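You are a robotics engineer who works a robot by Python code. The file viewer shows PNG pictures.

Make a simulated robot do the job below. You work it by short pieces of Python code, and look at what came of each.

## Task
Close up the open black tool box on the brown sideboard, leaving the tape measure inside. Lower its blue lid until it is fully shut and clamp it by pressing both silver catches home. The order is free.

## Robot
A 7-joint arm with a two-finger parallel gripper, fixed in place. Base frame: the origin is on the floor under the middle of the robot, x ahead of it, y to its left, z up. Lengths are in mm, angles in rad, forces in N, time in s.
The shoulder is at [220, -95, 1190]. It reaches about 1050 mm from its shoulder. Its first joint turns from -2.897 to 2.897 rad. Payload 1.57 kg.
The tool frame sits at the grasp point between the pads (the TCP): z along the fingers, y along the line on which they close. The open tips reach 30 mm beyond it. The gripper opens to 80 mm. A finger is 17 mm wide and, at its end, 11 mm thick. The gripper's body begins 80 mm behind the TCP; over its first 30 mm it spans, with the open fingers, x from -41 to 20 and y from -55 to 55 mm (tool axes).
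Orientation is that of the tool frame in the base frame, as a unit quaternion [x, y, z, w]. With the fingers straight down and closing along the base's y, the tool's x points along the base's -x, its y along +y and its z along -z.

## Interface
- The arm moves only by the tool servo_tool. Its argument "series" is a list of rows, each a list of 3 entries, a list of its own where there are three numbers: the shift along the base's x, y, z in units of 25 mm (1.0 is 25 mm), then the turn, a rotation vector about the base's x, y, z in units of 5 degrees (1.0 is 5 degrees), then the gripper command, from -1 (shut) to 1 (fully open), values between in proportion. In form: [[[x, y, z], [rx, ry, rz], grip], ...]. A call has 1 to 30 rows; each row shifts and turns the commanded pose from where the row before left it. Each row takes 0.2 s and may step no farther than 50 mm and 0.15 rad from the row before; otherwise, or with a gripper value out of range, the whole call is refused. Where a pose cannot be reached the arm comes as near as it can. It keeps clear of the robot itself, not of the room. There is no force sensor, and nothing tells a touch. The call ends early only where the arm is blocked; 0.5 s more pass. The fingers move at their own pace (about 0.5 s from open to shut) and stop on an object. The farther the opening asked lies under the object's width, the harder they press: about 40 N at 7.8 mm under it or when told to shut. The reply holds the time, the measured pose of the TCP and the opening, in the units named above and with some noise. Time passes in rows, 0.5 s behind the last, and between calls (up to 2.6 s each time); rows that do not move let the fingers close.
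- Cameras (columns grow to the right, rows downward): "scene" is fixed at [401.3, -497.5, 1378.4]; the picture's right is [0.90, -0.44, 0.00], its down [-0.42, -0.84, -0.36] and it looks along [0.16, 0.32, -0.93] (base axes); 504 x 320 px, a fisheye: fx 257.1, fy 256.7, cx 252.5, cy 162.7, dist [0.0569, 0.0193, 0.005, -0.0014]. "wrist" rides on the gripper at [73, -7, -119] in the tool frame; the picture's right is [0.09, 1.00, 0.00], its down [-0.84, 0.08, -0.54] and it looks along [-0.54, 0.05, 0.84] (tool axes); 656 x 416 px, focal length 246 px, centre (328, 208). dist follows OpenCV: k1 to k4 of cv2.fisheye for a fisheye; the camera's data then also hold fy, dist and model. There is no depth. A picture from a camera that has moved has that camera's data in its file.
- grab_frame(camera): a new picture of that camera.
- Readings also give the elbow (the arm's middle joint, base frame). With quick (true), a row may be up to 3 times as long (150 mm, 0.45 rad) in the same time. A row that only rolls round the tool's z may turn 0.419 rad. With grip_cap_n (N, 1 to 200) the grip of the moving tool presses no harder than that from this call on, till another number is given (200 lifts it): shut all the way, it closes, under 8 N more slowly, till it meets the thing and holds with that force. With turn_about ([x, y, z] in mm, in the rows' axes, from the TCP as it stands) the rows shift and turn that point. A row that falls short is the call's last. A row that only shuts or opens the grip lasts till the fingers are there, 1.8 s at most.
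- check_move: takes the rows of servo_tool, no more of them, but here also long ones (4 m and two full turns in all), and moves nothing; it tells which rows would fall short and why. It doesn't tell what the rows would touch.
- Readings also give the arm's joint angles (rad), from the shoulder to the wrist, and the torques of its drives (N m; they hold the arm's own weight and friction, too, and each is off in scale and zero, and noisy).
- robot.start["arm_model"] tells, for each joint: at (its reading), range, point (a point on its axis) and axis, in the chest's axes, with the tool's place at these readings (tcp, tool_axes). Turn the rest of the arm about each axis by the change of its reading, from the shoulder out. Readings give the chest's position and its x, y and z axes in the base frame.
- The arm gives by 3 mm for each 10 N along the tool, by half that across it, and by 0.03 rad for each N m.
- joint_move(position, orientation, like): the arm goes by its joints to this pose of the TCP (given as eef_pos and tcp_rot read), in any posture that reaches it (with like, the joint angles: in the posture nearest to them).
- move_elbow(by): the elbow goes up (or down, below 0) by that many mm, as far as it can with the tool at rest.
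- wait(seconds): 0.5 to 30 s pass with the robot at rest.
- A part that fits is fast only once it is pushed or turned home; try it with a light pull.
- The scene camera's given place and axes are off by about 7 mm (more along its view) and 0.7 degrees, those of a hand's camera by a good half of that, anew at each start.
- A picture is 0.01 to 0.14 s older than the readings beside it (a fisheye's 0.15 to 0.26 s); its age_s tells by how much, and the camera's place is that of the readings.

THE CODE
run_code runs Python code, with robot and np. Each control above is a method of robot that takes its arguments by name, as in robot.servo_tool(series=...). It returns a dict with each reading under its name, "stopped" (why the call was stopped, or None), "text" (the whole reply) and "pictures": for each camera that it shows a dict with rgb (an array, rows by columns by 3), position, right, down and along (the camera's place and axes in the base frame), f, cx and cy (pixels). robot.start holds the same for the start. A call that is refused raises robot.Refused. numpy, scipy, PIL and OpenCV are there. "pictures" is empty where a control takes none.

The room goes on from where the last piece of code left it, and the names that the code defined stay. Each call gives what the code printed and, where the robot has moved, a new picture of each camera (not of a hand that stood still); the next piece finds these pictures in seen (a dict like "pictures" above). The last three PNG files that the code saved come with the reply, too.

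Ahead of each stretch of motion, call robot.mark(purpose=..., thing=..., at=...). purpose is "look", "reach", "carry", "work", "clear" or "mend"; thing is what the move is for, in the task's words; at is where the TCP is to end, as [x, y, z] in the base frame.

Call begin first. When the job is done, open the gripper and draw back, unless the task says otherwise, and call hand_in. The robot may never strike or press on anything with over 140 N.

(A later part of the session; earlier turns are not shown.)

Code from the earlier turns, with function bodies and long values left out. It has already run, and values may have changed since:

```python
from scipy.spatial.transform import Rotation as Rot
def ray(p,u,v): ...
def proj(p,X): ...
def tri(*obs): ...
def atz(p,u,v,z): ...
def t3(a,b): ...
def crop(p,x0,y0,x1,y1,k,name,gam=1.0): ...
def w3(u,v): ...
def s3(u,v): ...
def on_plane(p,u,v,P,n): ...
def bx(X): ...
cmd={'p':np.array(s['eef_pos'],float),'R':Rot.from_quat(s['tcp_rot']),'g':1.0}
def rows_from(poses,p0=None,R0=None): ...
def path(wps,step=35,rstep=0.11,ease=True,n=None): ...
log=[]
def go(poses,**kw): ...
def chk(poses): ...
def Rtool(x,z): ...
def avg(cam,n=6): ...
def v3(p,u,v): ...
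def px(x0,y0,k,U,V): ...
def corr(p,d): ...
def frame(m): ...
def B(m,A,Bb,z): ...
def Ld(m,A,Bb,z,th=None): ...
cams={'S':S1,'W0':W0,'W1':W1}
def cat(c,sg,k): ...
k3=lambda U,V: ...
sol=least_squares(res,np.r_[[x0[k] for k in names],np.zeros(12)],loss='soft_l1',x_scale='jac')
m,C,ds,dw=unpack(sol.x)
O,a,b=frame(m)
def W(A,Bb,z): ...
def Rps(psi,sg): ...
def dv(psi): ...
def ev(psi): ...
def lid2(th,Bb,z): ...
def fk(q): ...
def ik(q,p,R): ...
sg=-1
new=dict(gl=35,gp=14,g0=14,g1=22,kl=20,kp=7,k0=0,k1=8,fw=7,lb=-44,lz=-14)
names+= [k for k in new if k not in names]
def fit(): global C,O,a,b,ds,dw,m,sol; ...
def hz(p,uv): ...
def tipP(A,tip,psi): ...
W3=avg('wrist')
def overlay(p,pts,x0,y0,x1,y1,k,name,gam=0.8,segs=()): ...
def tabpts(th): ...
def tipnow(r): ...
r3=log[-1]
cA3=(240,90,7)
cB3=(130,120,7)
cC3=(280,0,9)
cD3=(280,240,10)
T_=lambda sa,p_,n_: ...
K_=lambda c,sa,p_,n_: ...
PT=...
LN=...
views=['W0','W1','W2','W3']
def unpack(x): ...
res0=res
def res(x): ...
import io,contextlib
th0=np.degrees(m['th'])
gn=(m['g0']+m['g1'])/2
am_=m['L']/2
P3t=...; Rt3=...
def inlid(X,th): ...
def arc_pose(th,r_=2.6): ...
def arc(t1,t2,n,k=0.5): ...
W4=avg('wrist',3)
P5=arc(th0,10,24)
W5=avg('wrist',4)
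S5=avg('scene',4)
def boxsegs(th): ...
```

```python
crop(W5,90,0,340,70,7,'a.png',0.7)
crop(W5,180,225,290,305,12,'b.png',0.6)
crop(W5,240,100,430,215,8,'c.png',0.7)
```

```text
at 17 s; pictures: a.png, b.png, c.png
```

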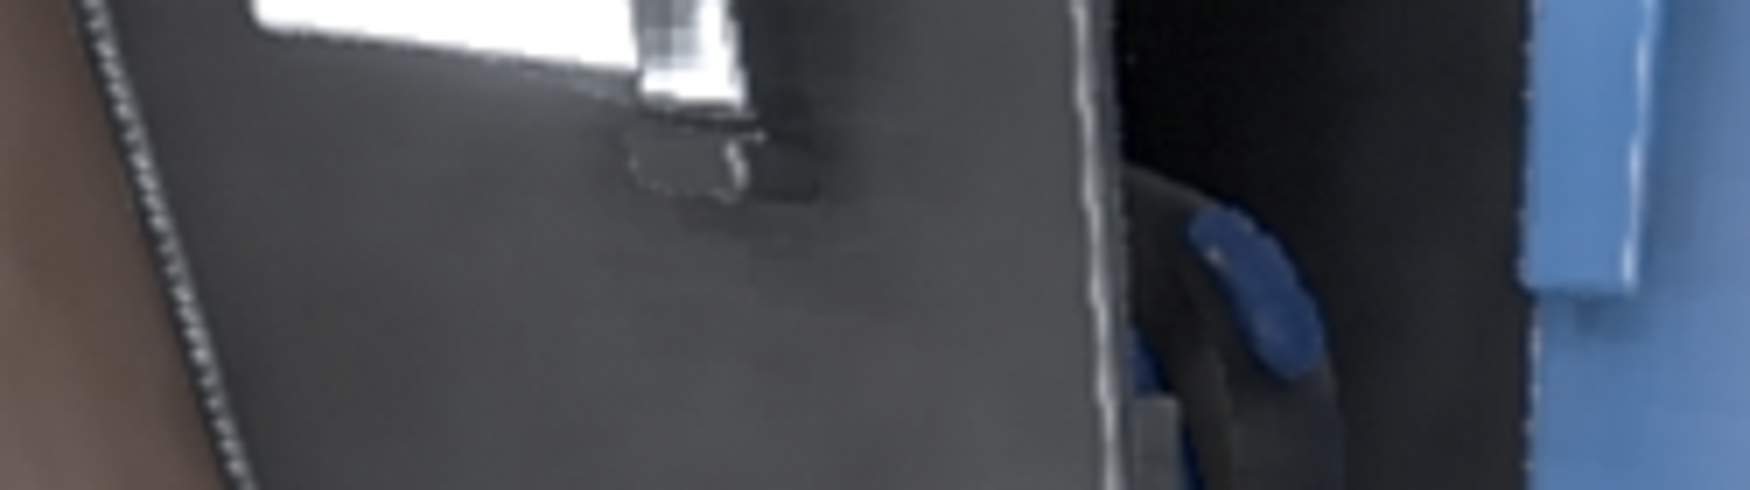

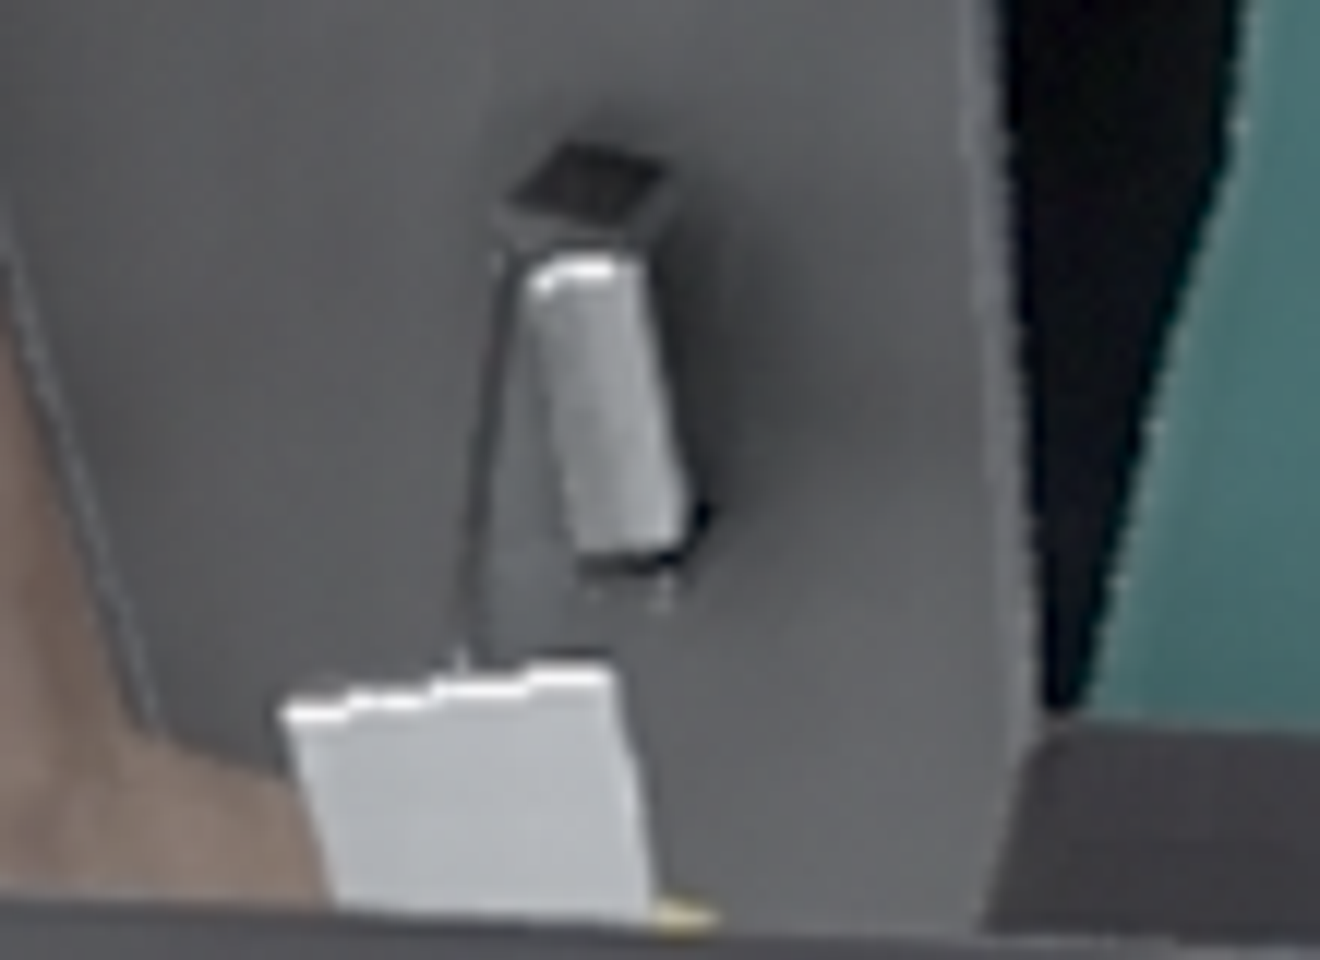

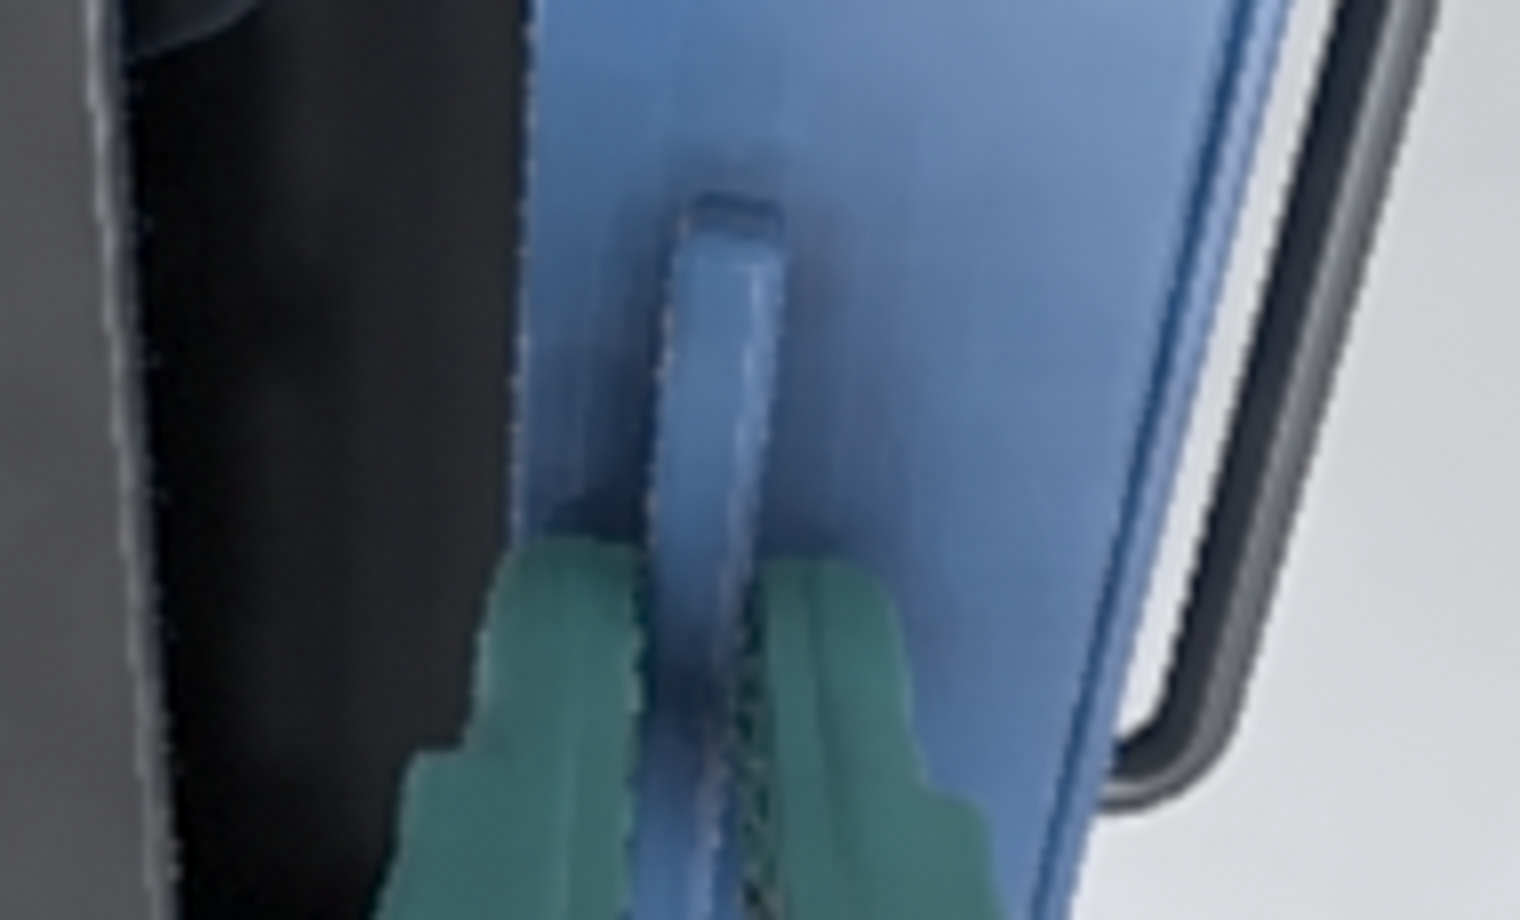

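```python
cams['W5']=W5;r5=log[-1]
names.append('t5');new['t5']=0.19
for i in range(6): names.append(f'W5_{i}');new[f'W5_{i}']=0.
cA5=(90,0,7);cB5=(180,225,12);cC5=(240,100,8)
PT+=[('W5',px(*cA5,1525,290),lambda m:Ld(m,m['c1']+m['kl'],-m['kp'],m['k0'],m['t5'])),('W5',px(*cA5,1632,295),lambda m:Ld(m,m['c1']+m['kl'],-m['kp'],m['k1'],m['t5'])),
('W5',px(*cC5,692,195),lambda m:Ld(m,m['L']/2-m['gl'],0,m['g0'],m['t5'])),('W5',px(*cC5,782,203),lambda m:Ld(m,m['L']/2-m['gl'],0,m['g1'],m['t5'])),('W5',px(*cC5,672,237),lambda m:Ld(m,m['L']/2-m['gl'],-m['gp'],m['g0'],m['t5'])),
('W5',px(*cB5,140,735),lambda m:B(m,m['L'],0,-m['H'])),('W5',px(*cB5,280,708),cat('c2',-1,'k')),('W5',px(*cB5,612,665),cat('c2',-1,'t')),('W5',px(*cB5,580,268),cat('c2',-1,'p')),('W5',px(*cA5,692,100),cat('c1',1,'p'))]
LN+=[('W5',px(*cA5,1080,10),lambda m:(B(m,50,0,0),B(m,300,0,0))),('W5',px(*cC5,160,900),lambda m:(B(m,50,0,0),B(m,300,0,0))),('W5',px(*cB5,1003,690),lambda m:(B(m,50,0,0),B(m,300,0,0))),('W5',px(*cA5,72,10),lambda m:(B(m,50,0,-m['H']),B(m,300,0,-m['H']))),
('W5',px(*cC5,515,500),lambda m:(Ld(m,50,0,0,m['t5']),Ld(m,300,0,0,m['t5']))),('W5',px(*cA5,1530,480),lambda m:(Ld(m,50,0,0,m['t5']),Ld(m,300,0,0,m['t5']))),('W5',px(*cC5,1285,10),lambda m:(Ld(m,50,0,m['T'],m['t5']),Ld(m,300,0,m['T'],m['t5']))),('W5',px(*cC5,1068,900),lambda m:(Ld(m,50,0,m['T'],m['t5']),Ld(m,300,0,m['T'],m['t5'])))]
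with contextlib.redirect_stdout(io.StringIO()): fit()
print({k:round(float(v),3 if k in('yaw','th','t5') else 1) for k,v in m.items()});print(dw.round(4))
rr=res(sol.x);print(rr.std(),[(i,round(float(v),1)) for i,v in enumerate(rr) if abs(v)>2.5],len(PT)*2)
t5=np.degrees(m['t5']);gn=(m['g0']+m['g1'])/2;am_=m['L']/2
print('lid deg',t5,'gap',lid2(t5,0,0),'tip meas',tipnow(r5),'tip cmd',bx(cmd['p']+cmd['R'].apply([0,0,30])),'tab',lid2(t5,-2.6,gn))
```

```text
{'Ox': 420.7, 'Oy': -537.0, 'Oz': 894.4, 'yaw': -0.005, 'L': 336.9, 'D': 167.3, 'H': 93.1, 'hb': 4.2, 'hz': 0.6, 'th': 1.84, 'T': 53.2, 'c1': 73.3, 'c2': 263.1, 'cw': 29.9, 'pb': -6.8, 'pz': -28.5, 'kb': -48.5, 'kz': -21.4, 'tb': -38.2, 'tz': -5.3, 'gl': 34.4, 'gp': 12.9, 'g0': 12.2, 'g1': 19.7, 'kl': 20.1, 'kp': 7.4, 'k0': 0.1, 'k1': 7.5, 'fw': 7.7, 'lb': -39.8, 'lz': -13.5, 'W0_0': 0.0, 'W0_1': -0.2, 'W0_2': -0.4, 'W0_3': 0.1, 'W0_4': -0.8, 'W0_5': 0.3, 'W1_0': -0.9, 'W1_1': -0.3, 'W1_2': -1.4, 'W1_3': 0.4, 'W1_4': -0.2, 'W1_5': 1.4, 'W2_0': -0.3, 'W2_1': -0.1, 'W2_2': 1.0, 'W2_3': 0.3, 'W2_4': 1.7, 'W2_5': -0.5, 'W3_0': 0.7, 'W3_1': 2.1, 'W3_2': -0.3, 'W3_3': -1.5, 'W3_4': -0.7, 'W3_5': 0.2, 't5': 0.201, 'W5_0': 0.4, 'W5_1': -0.4, 'W5_2': 1.4, 'W5_3': -0.1, 'W5_4': 1.4, 'W5_5': -0.9}
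[ 0.6773  0.1868  0.6595 -0.0041  0.0034  0.0041]
0.9557529532688464 [(105, 8.2), (161, -2.5), (174, 2.7), (187, -2.6)] 164
lid deg 11.527251806240386 gap [ 3.3 34.3] tip meas [168.3   0.4  51.5] tip cmd [167.8   3.7  48.1] tab [ 4.  50.4]
at 17 s; pictures: none, as the robot has not moved
```

```python
t0=bx(cmd['p']+cmd['R'].apply([0,0,30]))[1:];ps0=10+np.interp(10,[0,th0],[8,94-th0])
P6=[]
for u in [0.14,0.34,0.54,0.72,0.86,0.95,1.0]:
    th=t5*(1-u);base=lid2(th,-2.6,gn)
    off=(1-u)*(t0-lid2(t5,-2.6,gn))+u*np.array([-1.8,-2.2])
    psi=ps0+(8-ps0)*u
    P6.append((tipP(am_,base+off,psi),Rps(psi,sg),-1.0))
r=go(P6);print('tip',tipnow(r))
W6=avg('wrist',4)
overlay(W6,tabpts(0),0,0,656,416,3,'a.png')
crop(W6,240,0,380,180,7,'b.png',0.7)
```

```text
t 18.5 pos [275.5, -631.2, 915.5] box [169.5 -35.1  21.1] err [ 1.  -1.   3.2] rerr [-0.004 -0.002 -0.005] w 9.1 stop None
  q [1.721, 1.148, -0.115, 2.166, 1.511, 1.981, -2.307] tau [0.41, -23.86, -0.74, 0.17, 0.02, 0.1, 0.19] elbow [152.9, -503.0, 1329.3]
tip [169.7  -5.4  17.1]
at 18 s; pictures: scene, wrist, a.png, b.png
```

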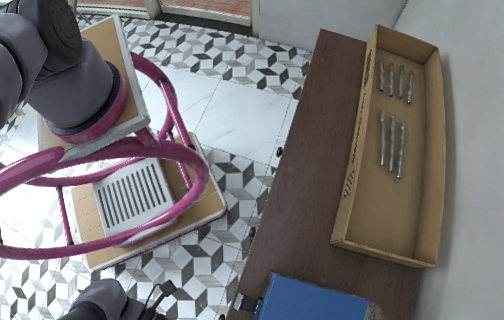

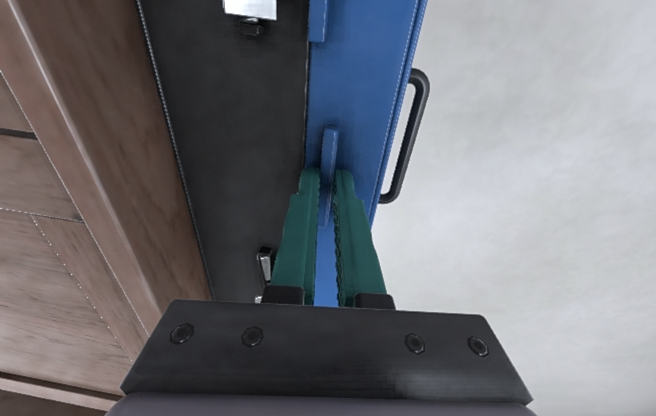

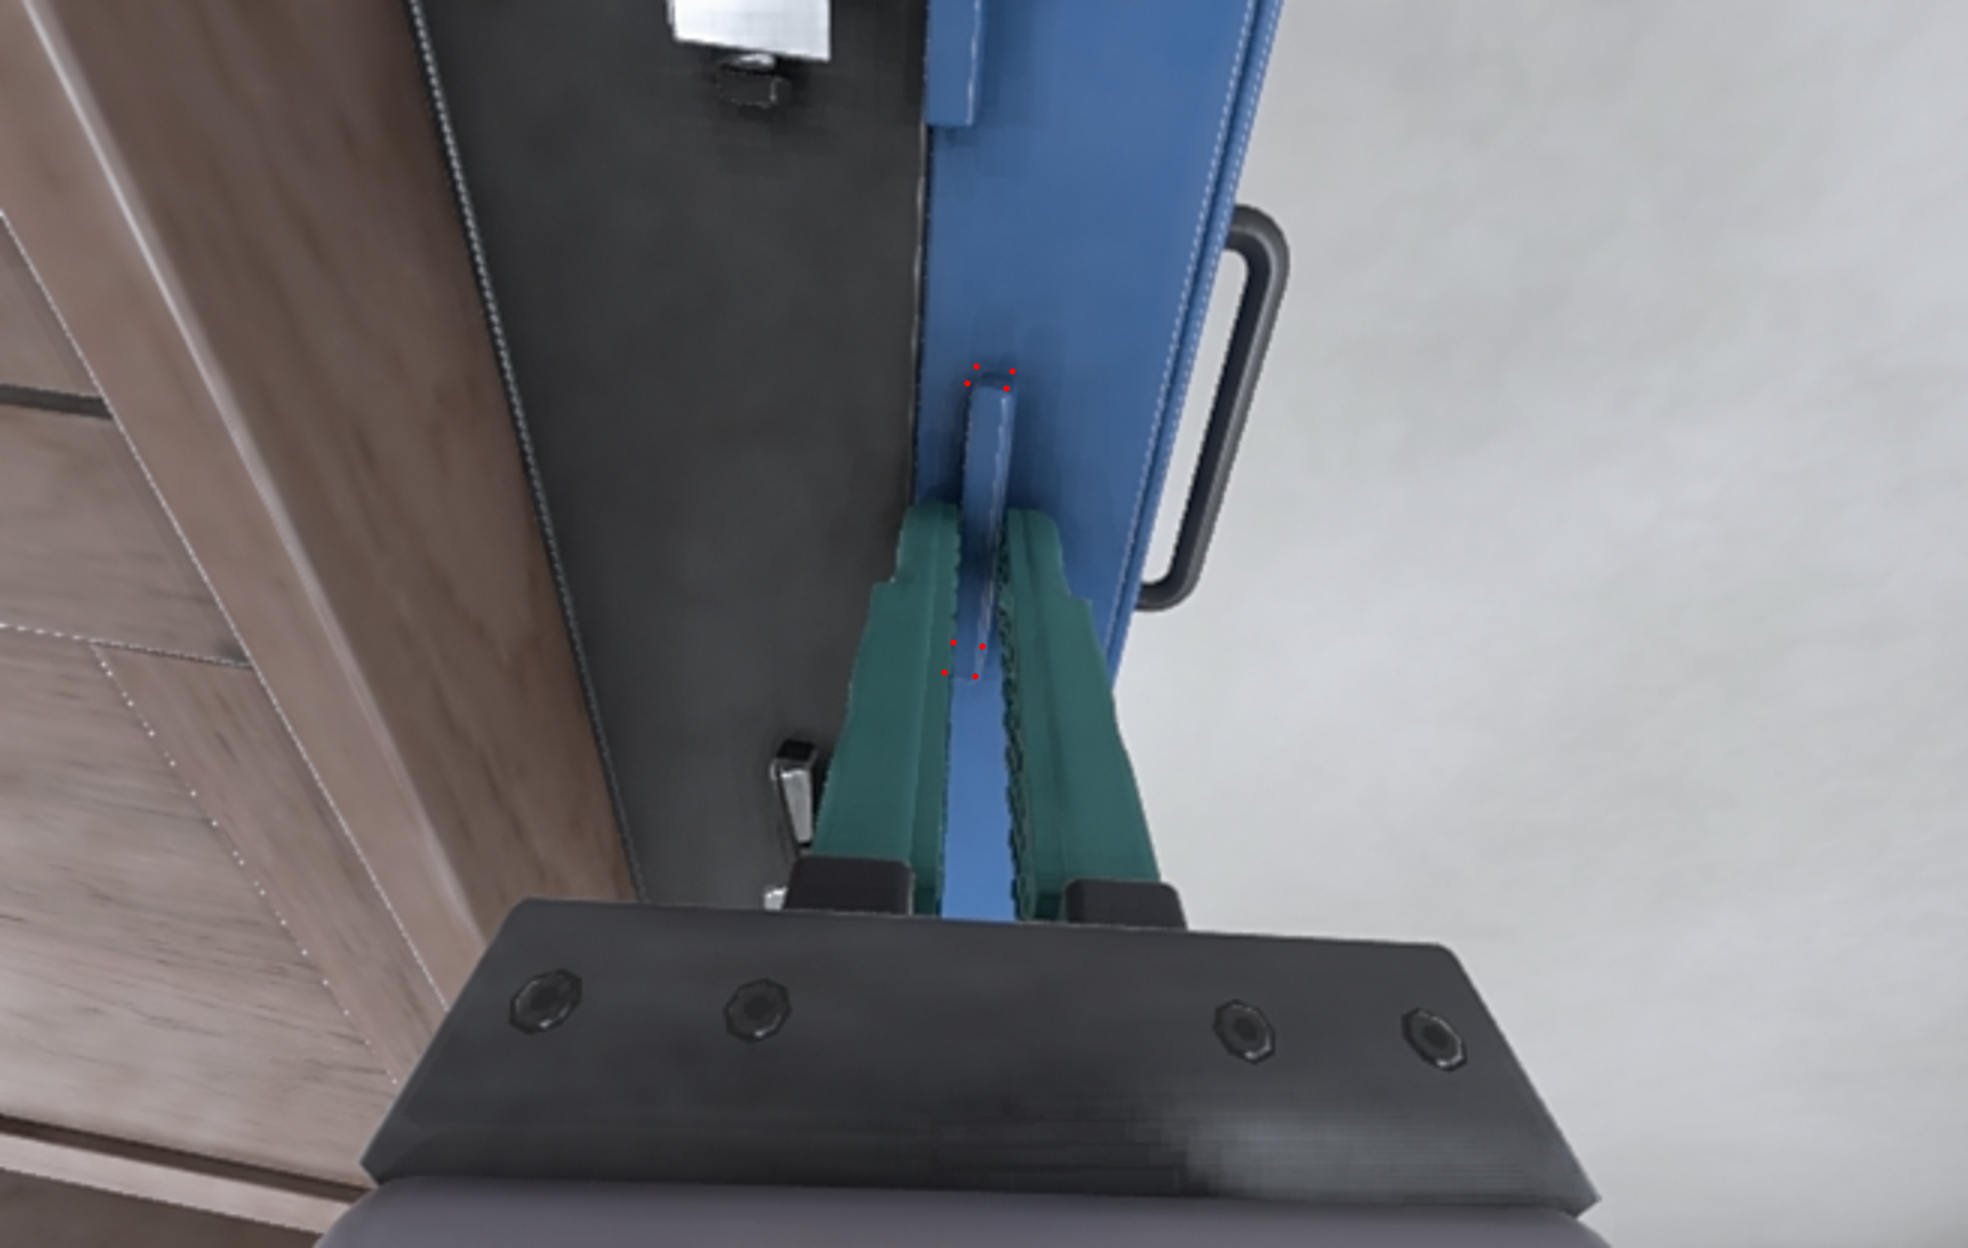

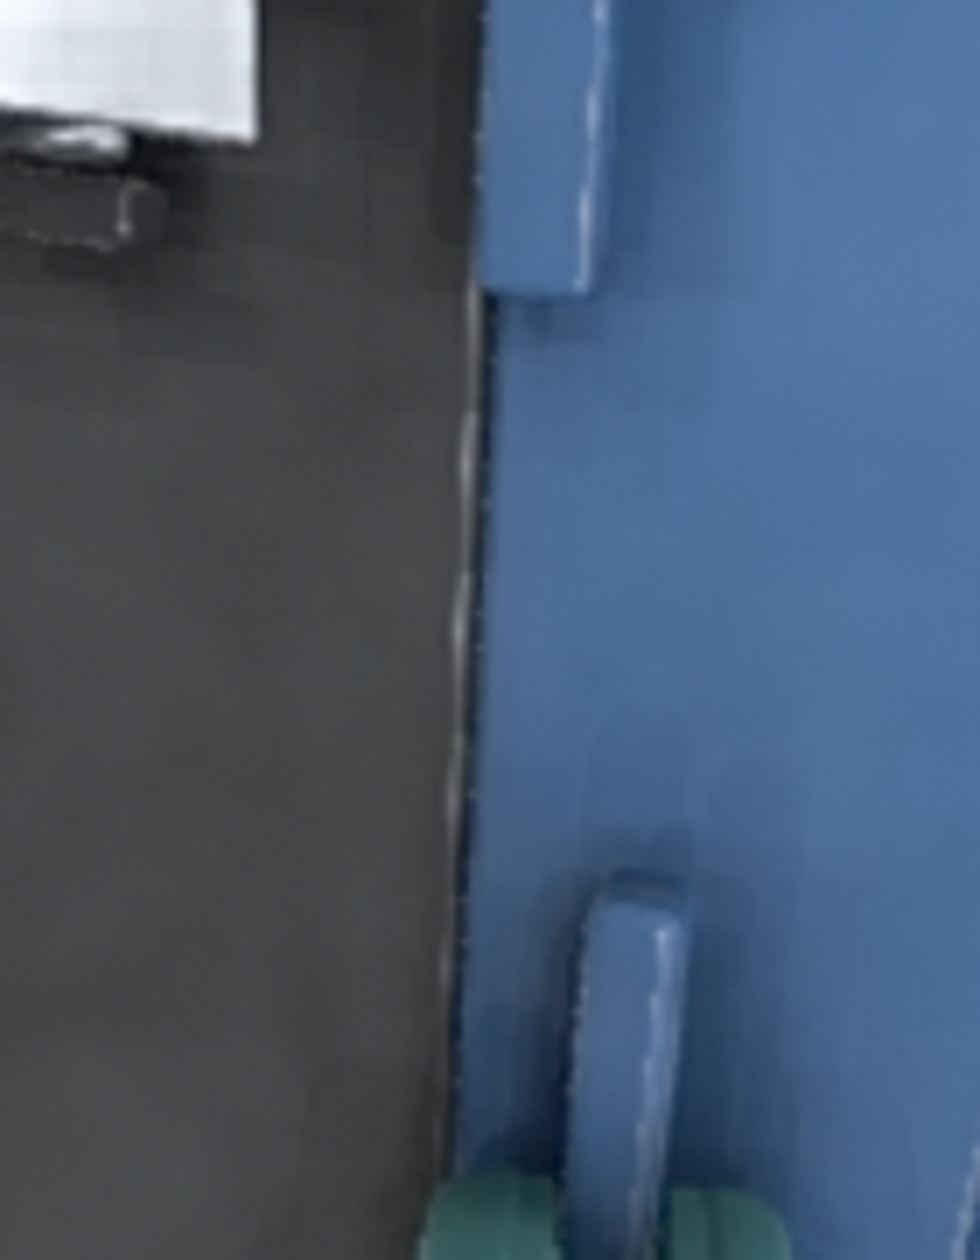

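```python
for nm,UV in dict(lev0=(512,262),lev1=(465,660),k=(280,708),t=(612,665),piv=(580,268)).items():
    print(nm,bx(on_plane(C['W5'],*px(*cB5,*UV),W(m['c2']-m['cw']/2,0,0),a)))
W6c=corr(W6,dw)
for nm,UV in dict(k=(675,42),t=(830,60)).items(): print('c1',nm,bx(on_plane(W6c,*k3(*UV),W(m['c1']+m['cw']/2,0,0),a)))
# finger outline
r6=log[-1];R6=Rot.from_quat(r6['tcp_rot']);P6t=np.array(r6['eef_pos'])
for U,V in [(640,541),(560,537),(525,545),(497,575),(478,660),(465,750),(412,760)]:
    print(R6.inv().apply(on_plane(W6c,*px(*cC5,U,V),P6t+R6.apply([8,0,0]),R6.apply([1,0,0]))-P6t).round(1),end=' ')
print()
for A in (m['c2'],m['c1']):
    chk([(tipP(A,[-42,-42],8),Rps(8,sg),-1),(tipP(A,[-38,-8],8),Rps(8,sg),-1),(tipP(A,[-18,4],8),Rps(8,sg),-1),(tipP(A,[-70,20],8),Rps(8,sg),-1)])
    qq,e=ik(r6['joint angles'],tipP(A,[-42,-42],8),Rps(8,sg));print(qq.round(2),fk(qq)[2][[3,5]].round())
```

```text
lev0 [248.1  -9.4 -32.5]
lev1 [248.1 -41.  -13.8]
k [248.1 -47.8 -21.7]
t [248.1 -38.3  -5.2]
piv [248.1  -8.2 -27.8]
c1 k [ 88.3 -34.4 -28. ]
c1 t [ 88.3 -31.1  -7.6]
[ 8.  -5.3 29.9] [  8.  -11.8  29.4] [  8.  -14.5  27.3] [  8.  -16.2  21.2] [  8.  -16.4   6.7] [  8.  -16.1  -6.3] [  8.  -19.3  -8.1] 
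every row is in reach
[ 1.82  1.3  -0.2   1.88  1.4   1.98 -2.16] [[ 105. -509. 1267.]
 [  27. -513.  888.]]
every row is in reach
[ 1.79  1.34  0.01  2.28  1.45  2.08 -2.68] [[ 126. -517. 1248.]
 [ 161. -379.  888.]]
at 18 s; pictures: scene, wrist
```

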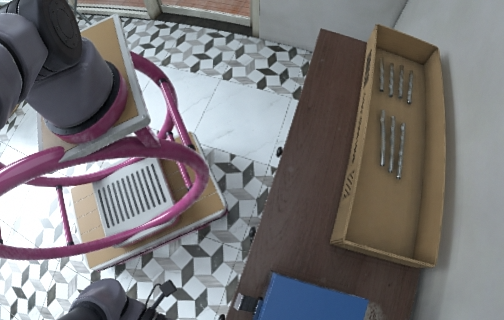

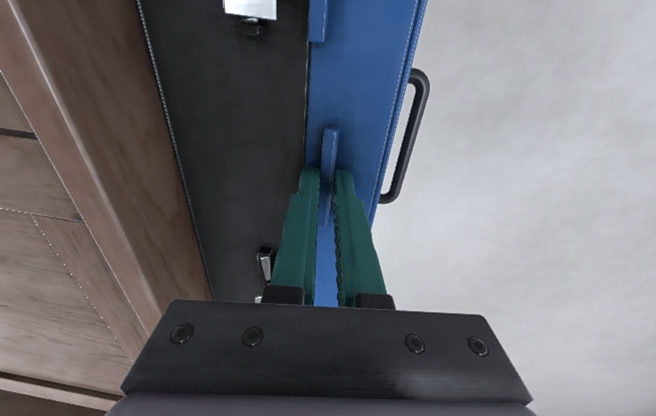

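```python
R8=Rps(8,sg);c1,c2=m['c1'],m['c2']
t0=bx(cmd['p']+cmd['R'].apply([0,0,30]));print(t0)
robot.mark(purpose="clear",thing="tab of the blue lid",at=[float(v) for v in tipP(175,[-28,12],8).round()])
g18=-0.55
r=go([(tipP(t0[0],[t0[1],t0[2]-1.2],8),R8,g18),(tipP(t0[0],[t0[1],t0[2]-1.2],8),R8,g18),(tipP(t0[0],[t0[1]-2,t0[2]-0.6],8),R8,g18),(tipP(t0[0]+1,[t0[1]-10,t0[2]],8),R8,g18),(tipP(175,[-28,12],8),R8,g18)])
robot.mark(purpose="reach",thing="far silver catch",at=[float(v) for v in tipP(c2,[-40,-41],8).round()])
P7=path([(tipP(200,[-50,-12],8),R8,-1),(tipP(240,[-56,-37],8),R8,-1),(tipP(c2,[-40,-41],8),R8,-1)],step=15)
r=go(P7,grip_cap_n=30);print(len(P7),'tip',tipnow(r))
W7=avg('wrist',4)
def catchpts(c,rot=0):
    out=[];t=np.radians(rot)
    for k in 'ktl':
        v=np.array([m[k+'b']-m['pb'],m[k+'z']-m['pz']]);w=np.array([v[0]*np.cos(t)+v[1]*np.sin(t),-v[0]*np.sin(t)+v[1]*np.cos(t)])
        out+=[B(m,c+s1*m['cw']/2,m['pb']+w[0],m['pz']+w[1]) for s1 in (-1,1)]
    return out
overlay(W7,catchpts(c2),260,60,460,260,6,'a.png',0.7)
```

```text
[168.5  -4.4  13.8]
t 19.8 pos [255.1, -618.6, 913.5] box [175.2 -58.4  19.1] err [ 0.2 -0.7  3. ] rerr [ 0.002  0.005 -0.004] w 18.2 stop None
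  q [1.765, 1.152, -0.131, 2.18, 1.456, 1.993, -2.33] tau [0.49, -24.66, -0.77, -0.36, 0.08, 0.58, 0.16] elbow [136.6, -502.2, 1330.0]
t 22.4 pos [184.3, -669.9, 860.6] box [261.6 -71.8 -33.8] err [-1.5 -2.1  3.1] rerr [ 0.003  0.005 -0.003] w 0.0 stop None
  q [1.82, 1.286, -0.206, 1.901, 1.4, 1.981, -2.169] tau [0.71, -27.5, -1.89, -0.99, 0.32, 0.61, 0.15] elbow [106.8, -510.2, 1273.9]
10 tip [261.7 -42.1 -38.1]
at 22 s; pictures: scene, wrist, a.png
```

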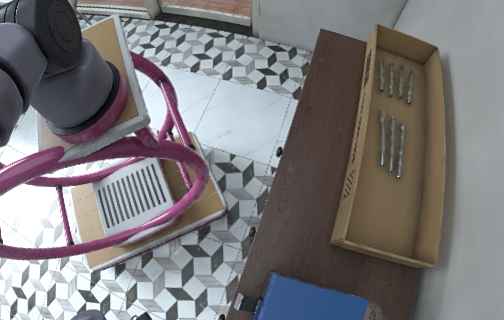

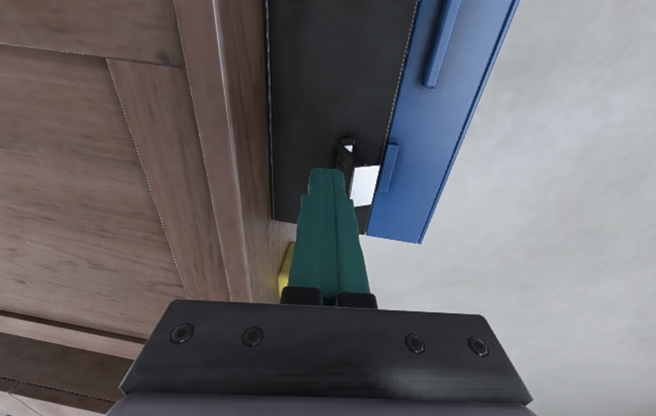

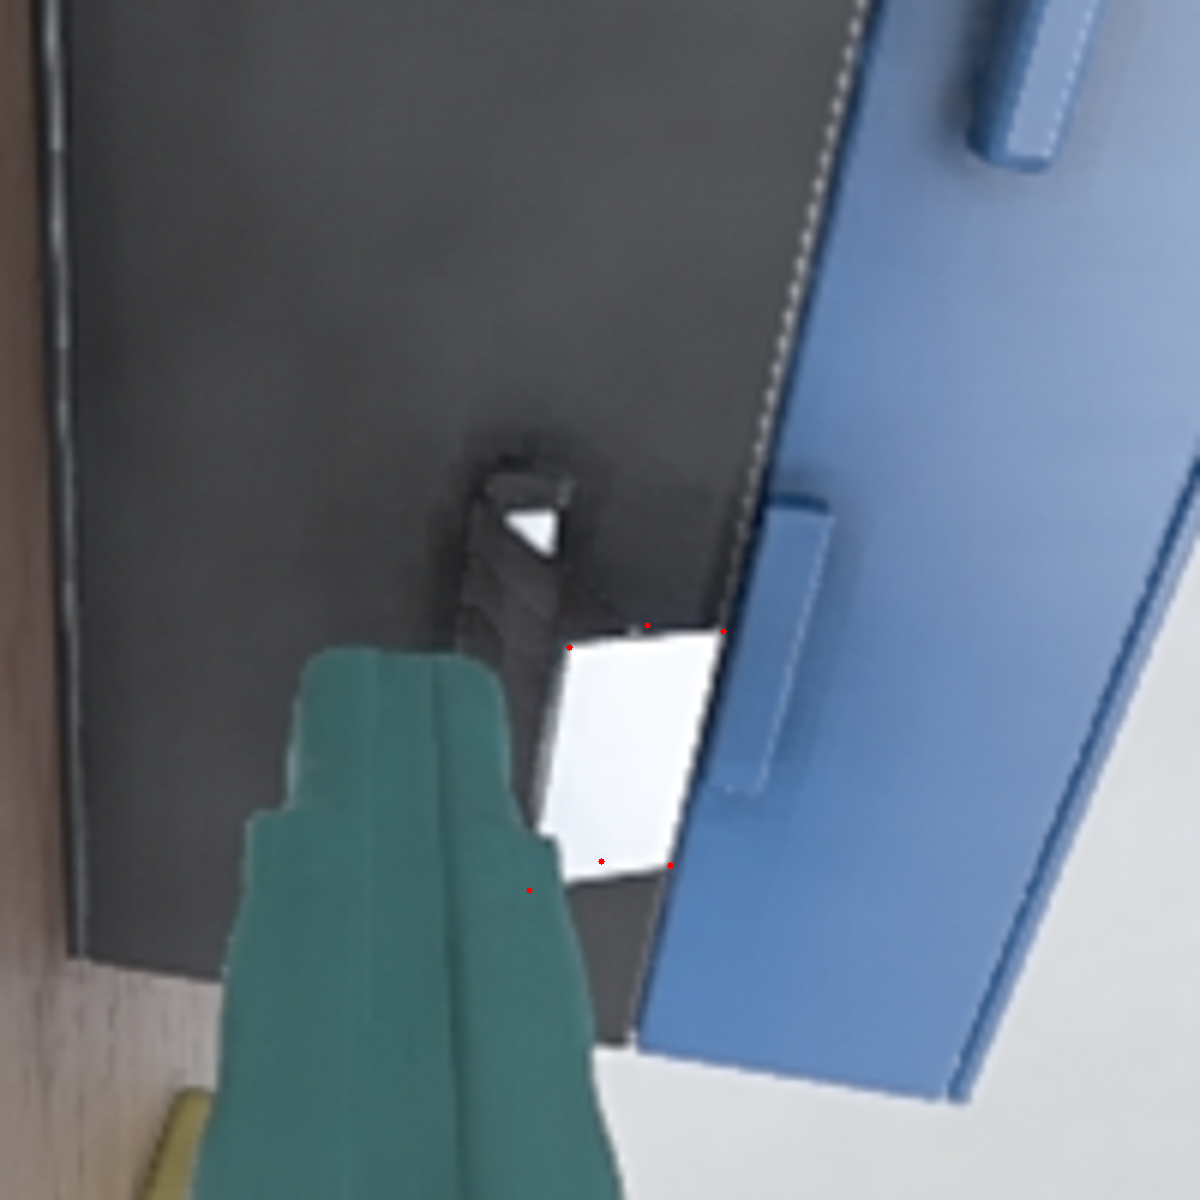

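```python
bi=np.array([-1.5,3.0])
def cp_(A,bz): return (tipP(A,np.array(bz,float)-bi,8),R8,-1.0)
swing=[(-40,-33),(-38.5,-26),(-38,-19),(-37.3,-12.5),(-35.3,-6.5),(-32,-1.5),(-28.5,2.5),(-25.3,5),(-22.7,6),(-20.5,6.3)]
P8=[cp_(c2+1,x) for x in swing]
robot.mark(purpose="work",thing="far silver catch",at=[float(v) for v in P8[-1][0].round()])
r=go(P8);print('tip',tipnow(r))
W8=avg('wrist',4);S8=avg('scene',4)
overlay(W8,catchpts(c2,60),240,90,420,270,7,'a.png',0.7)
crop(S8,200,240,400,320,7,'b.png',0.7)
```

```text
t 24.5 pos [196.6, -686.6, 903.7] box [264.6 -51.2   9.3] err [ 0.5 -2.5  1.9] rerr [0.007 0.005 0.001] w 0.0 stop None
  q [1.768, 1.192, -0.225, 1.943, 1.442, 1.951, -2.091] tau [0.32, -29.97, -0.54, -2.59, 0.16, 1.8, 0.1] elbow [128.6, -505.2, 1314.8]
tip [264.5 -21.6   4.9]
at 25 s; pictures: scene, wrist, a.png, b.png
```

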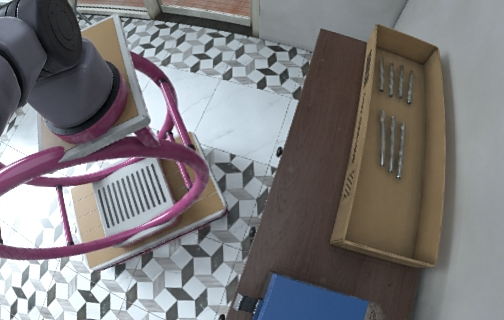

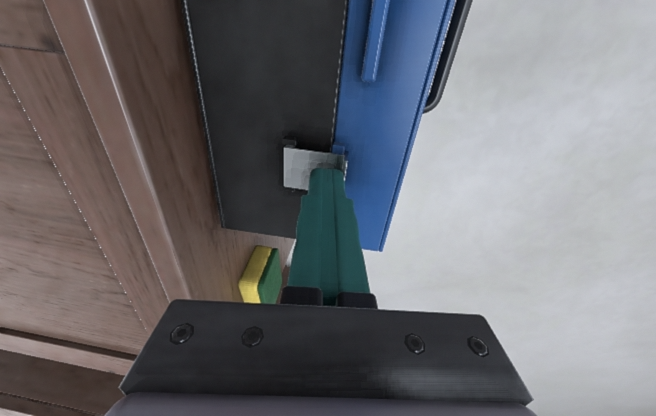

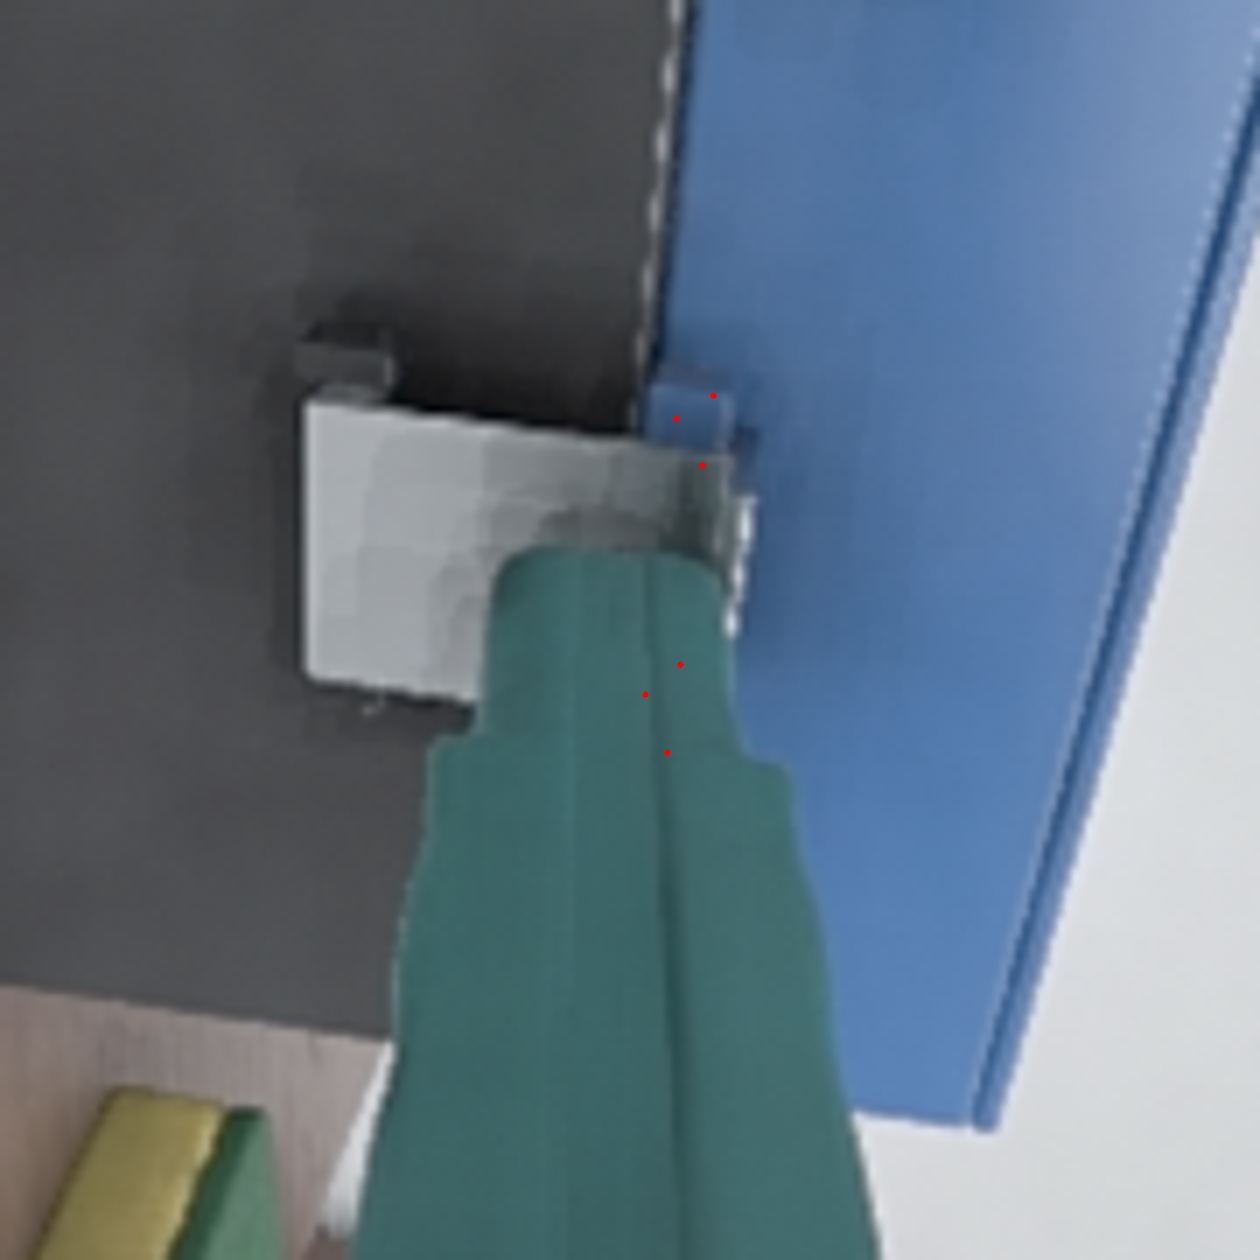

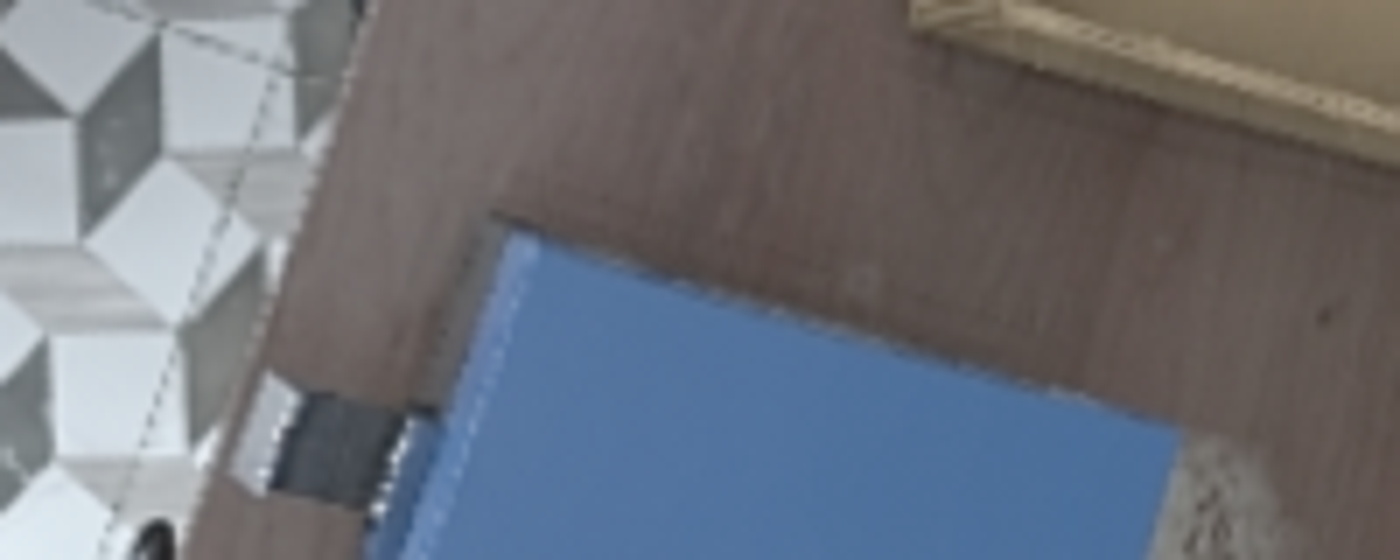

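```python
crop(W8,272,128,362,200,16,'a.png',0.7)
crop(W8,170,0,480,260,5,'b.png',0.7)
print(log[-2]['joint torques'],log[-1]['joint torques'])
```

```text
[0.71, -27.5, -1.89, -0.99, 0.32, 0.61, 0.15] [0.32, -29.97, -0.54, -2.59, 0.16, 1.8, 0.1]
at 25 s; pictures: a.png, b.png
```

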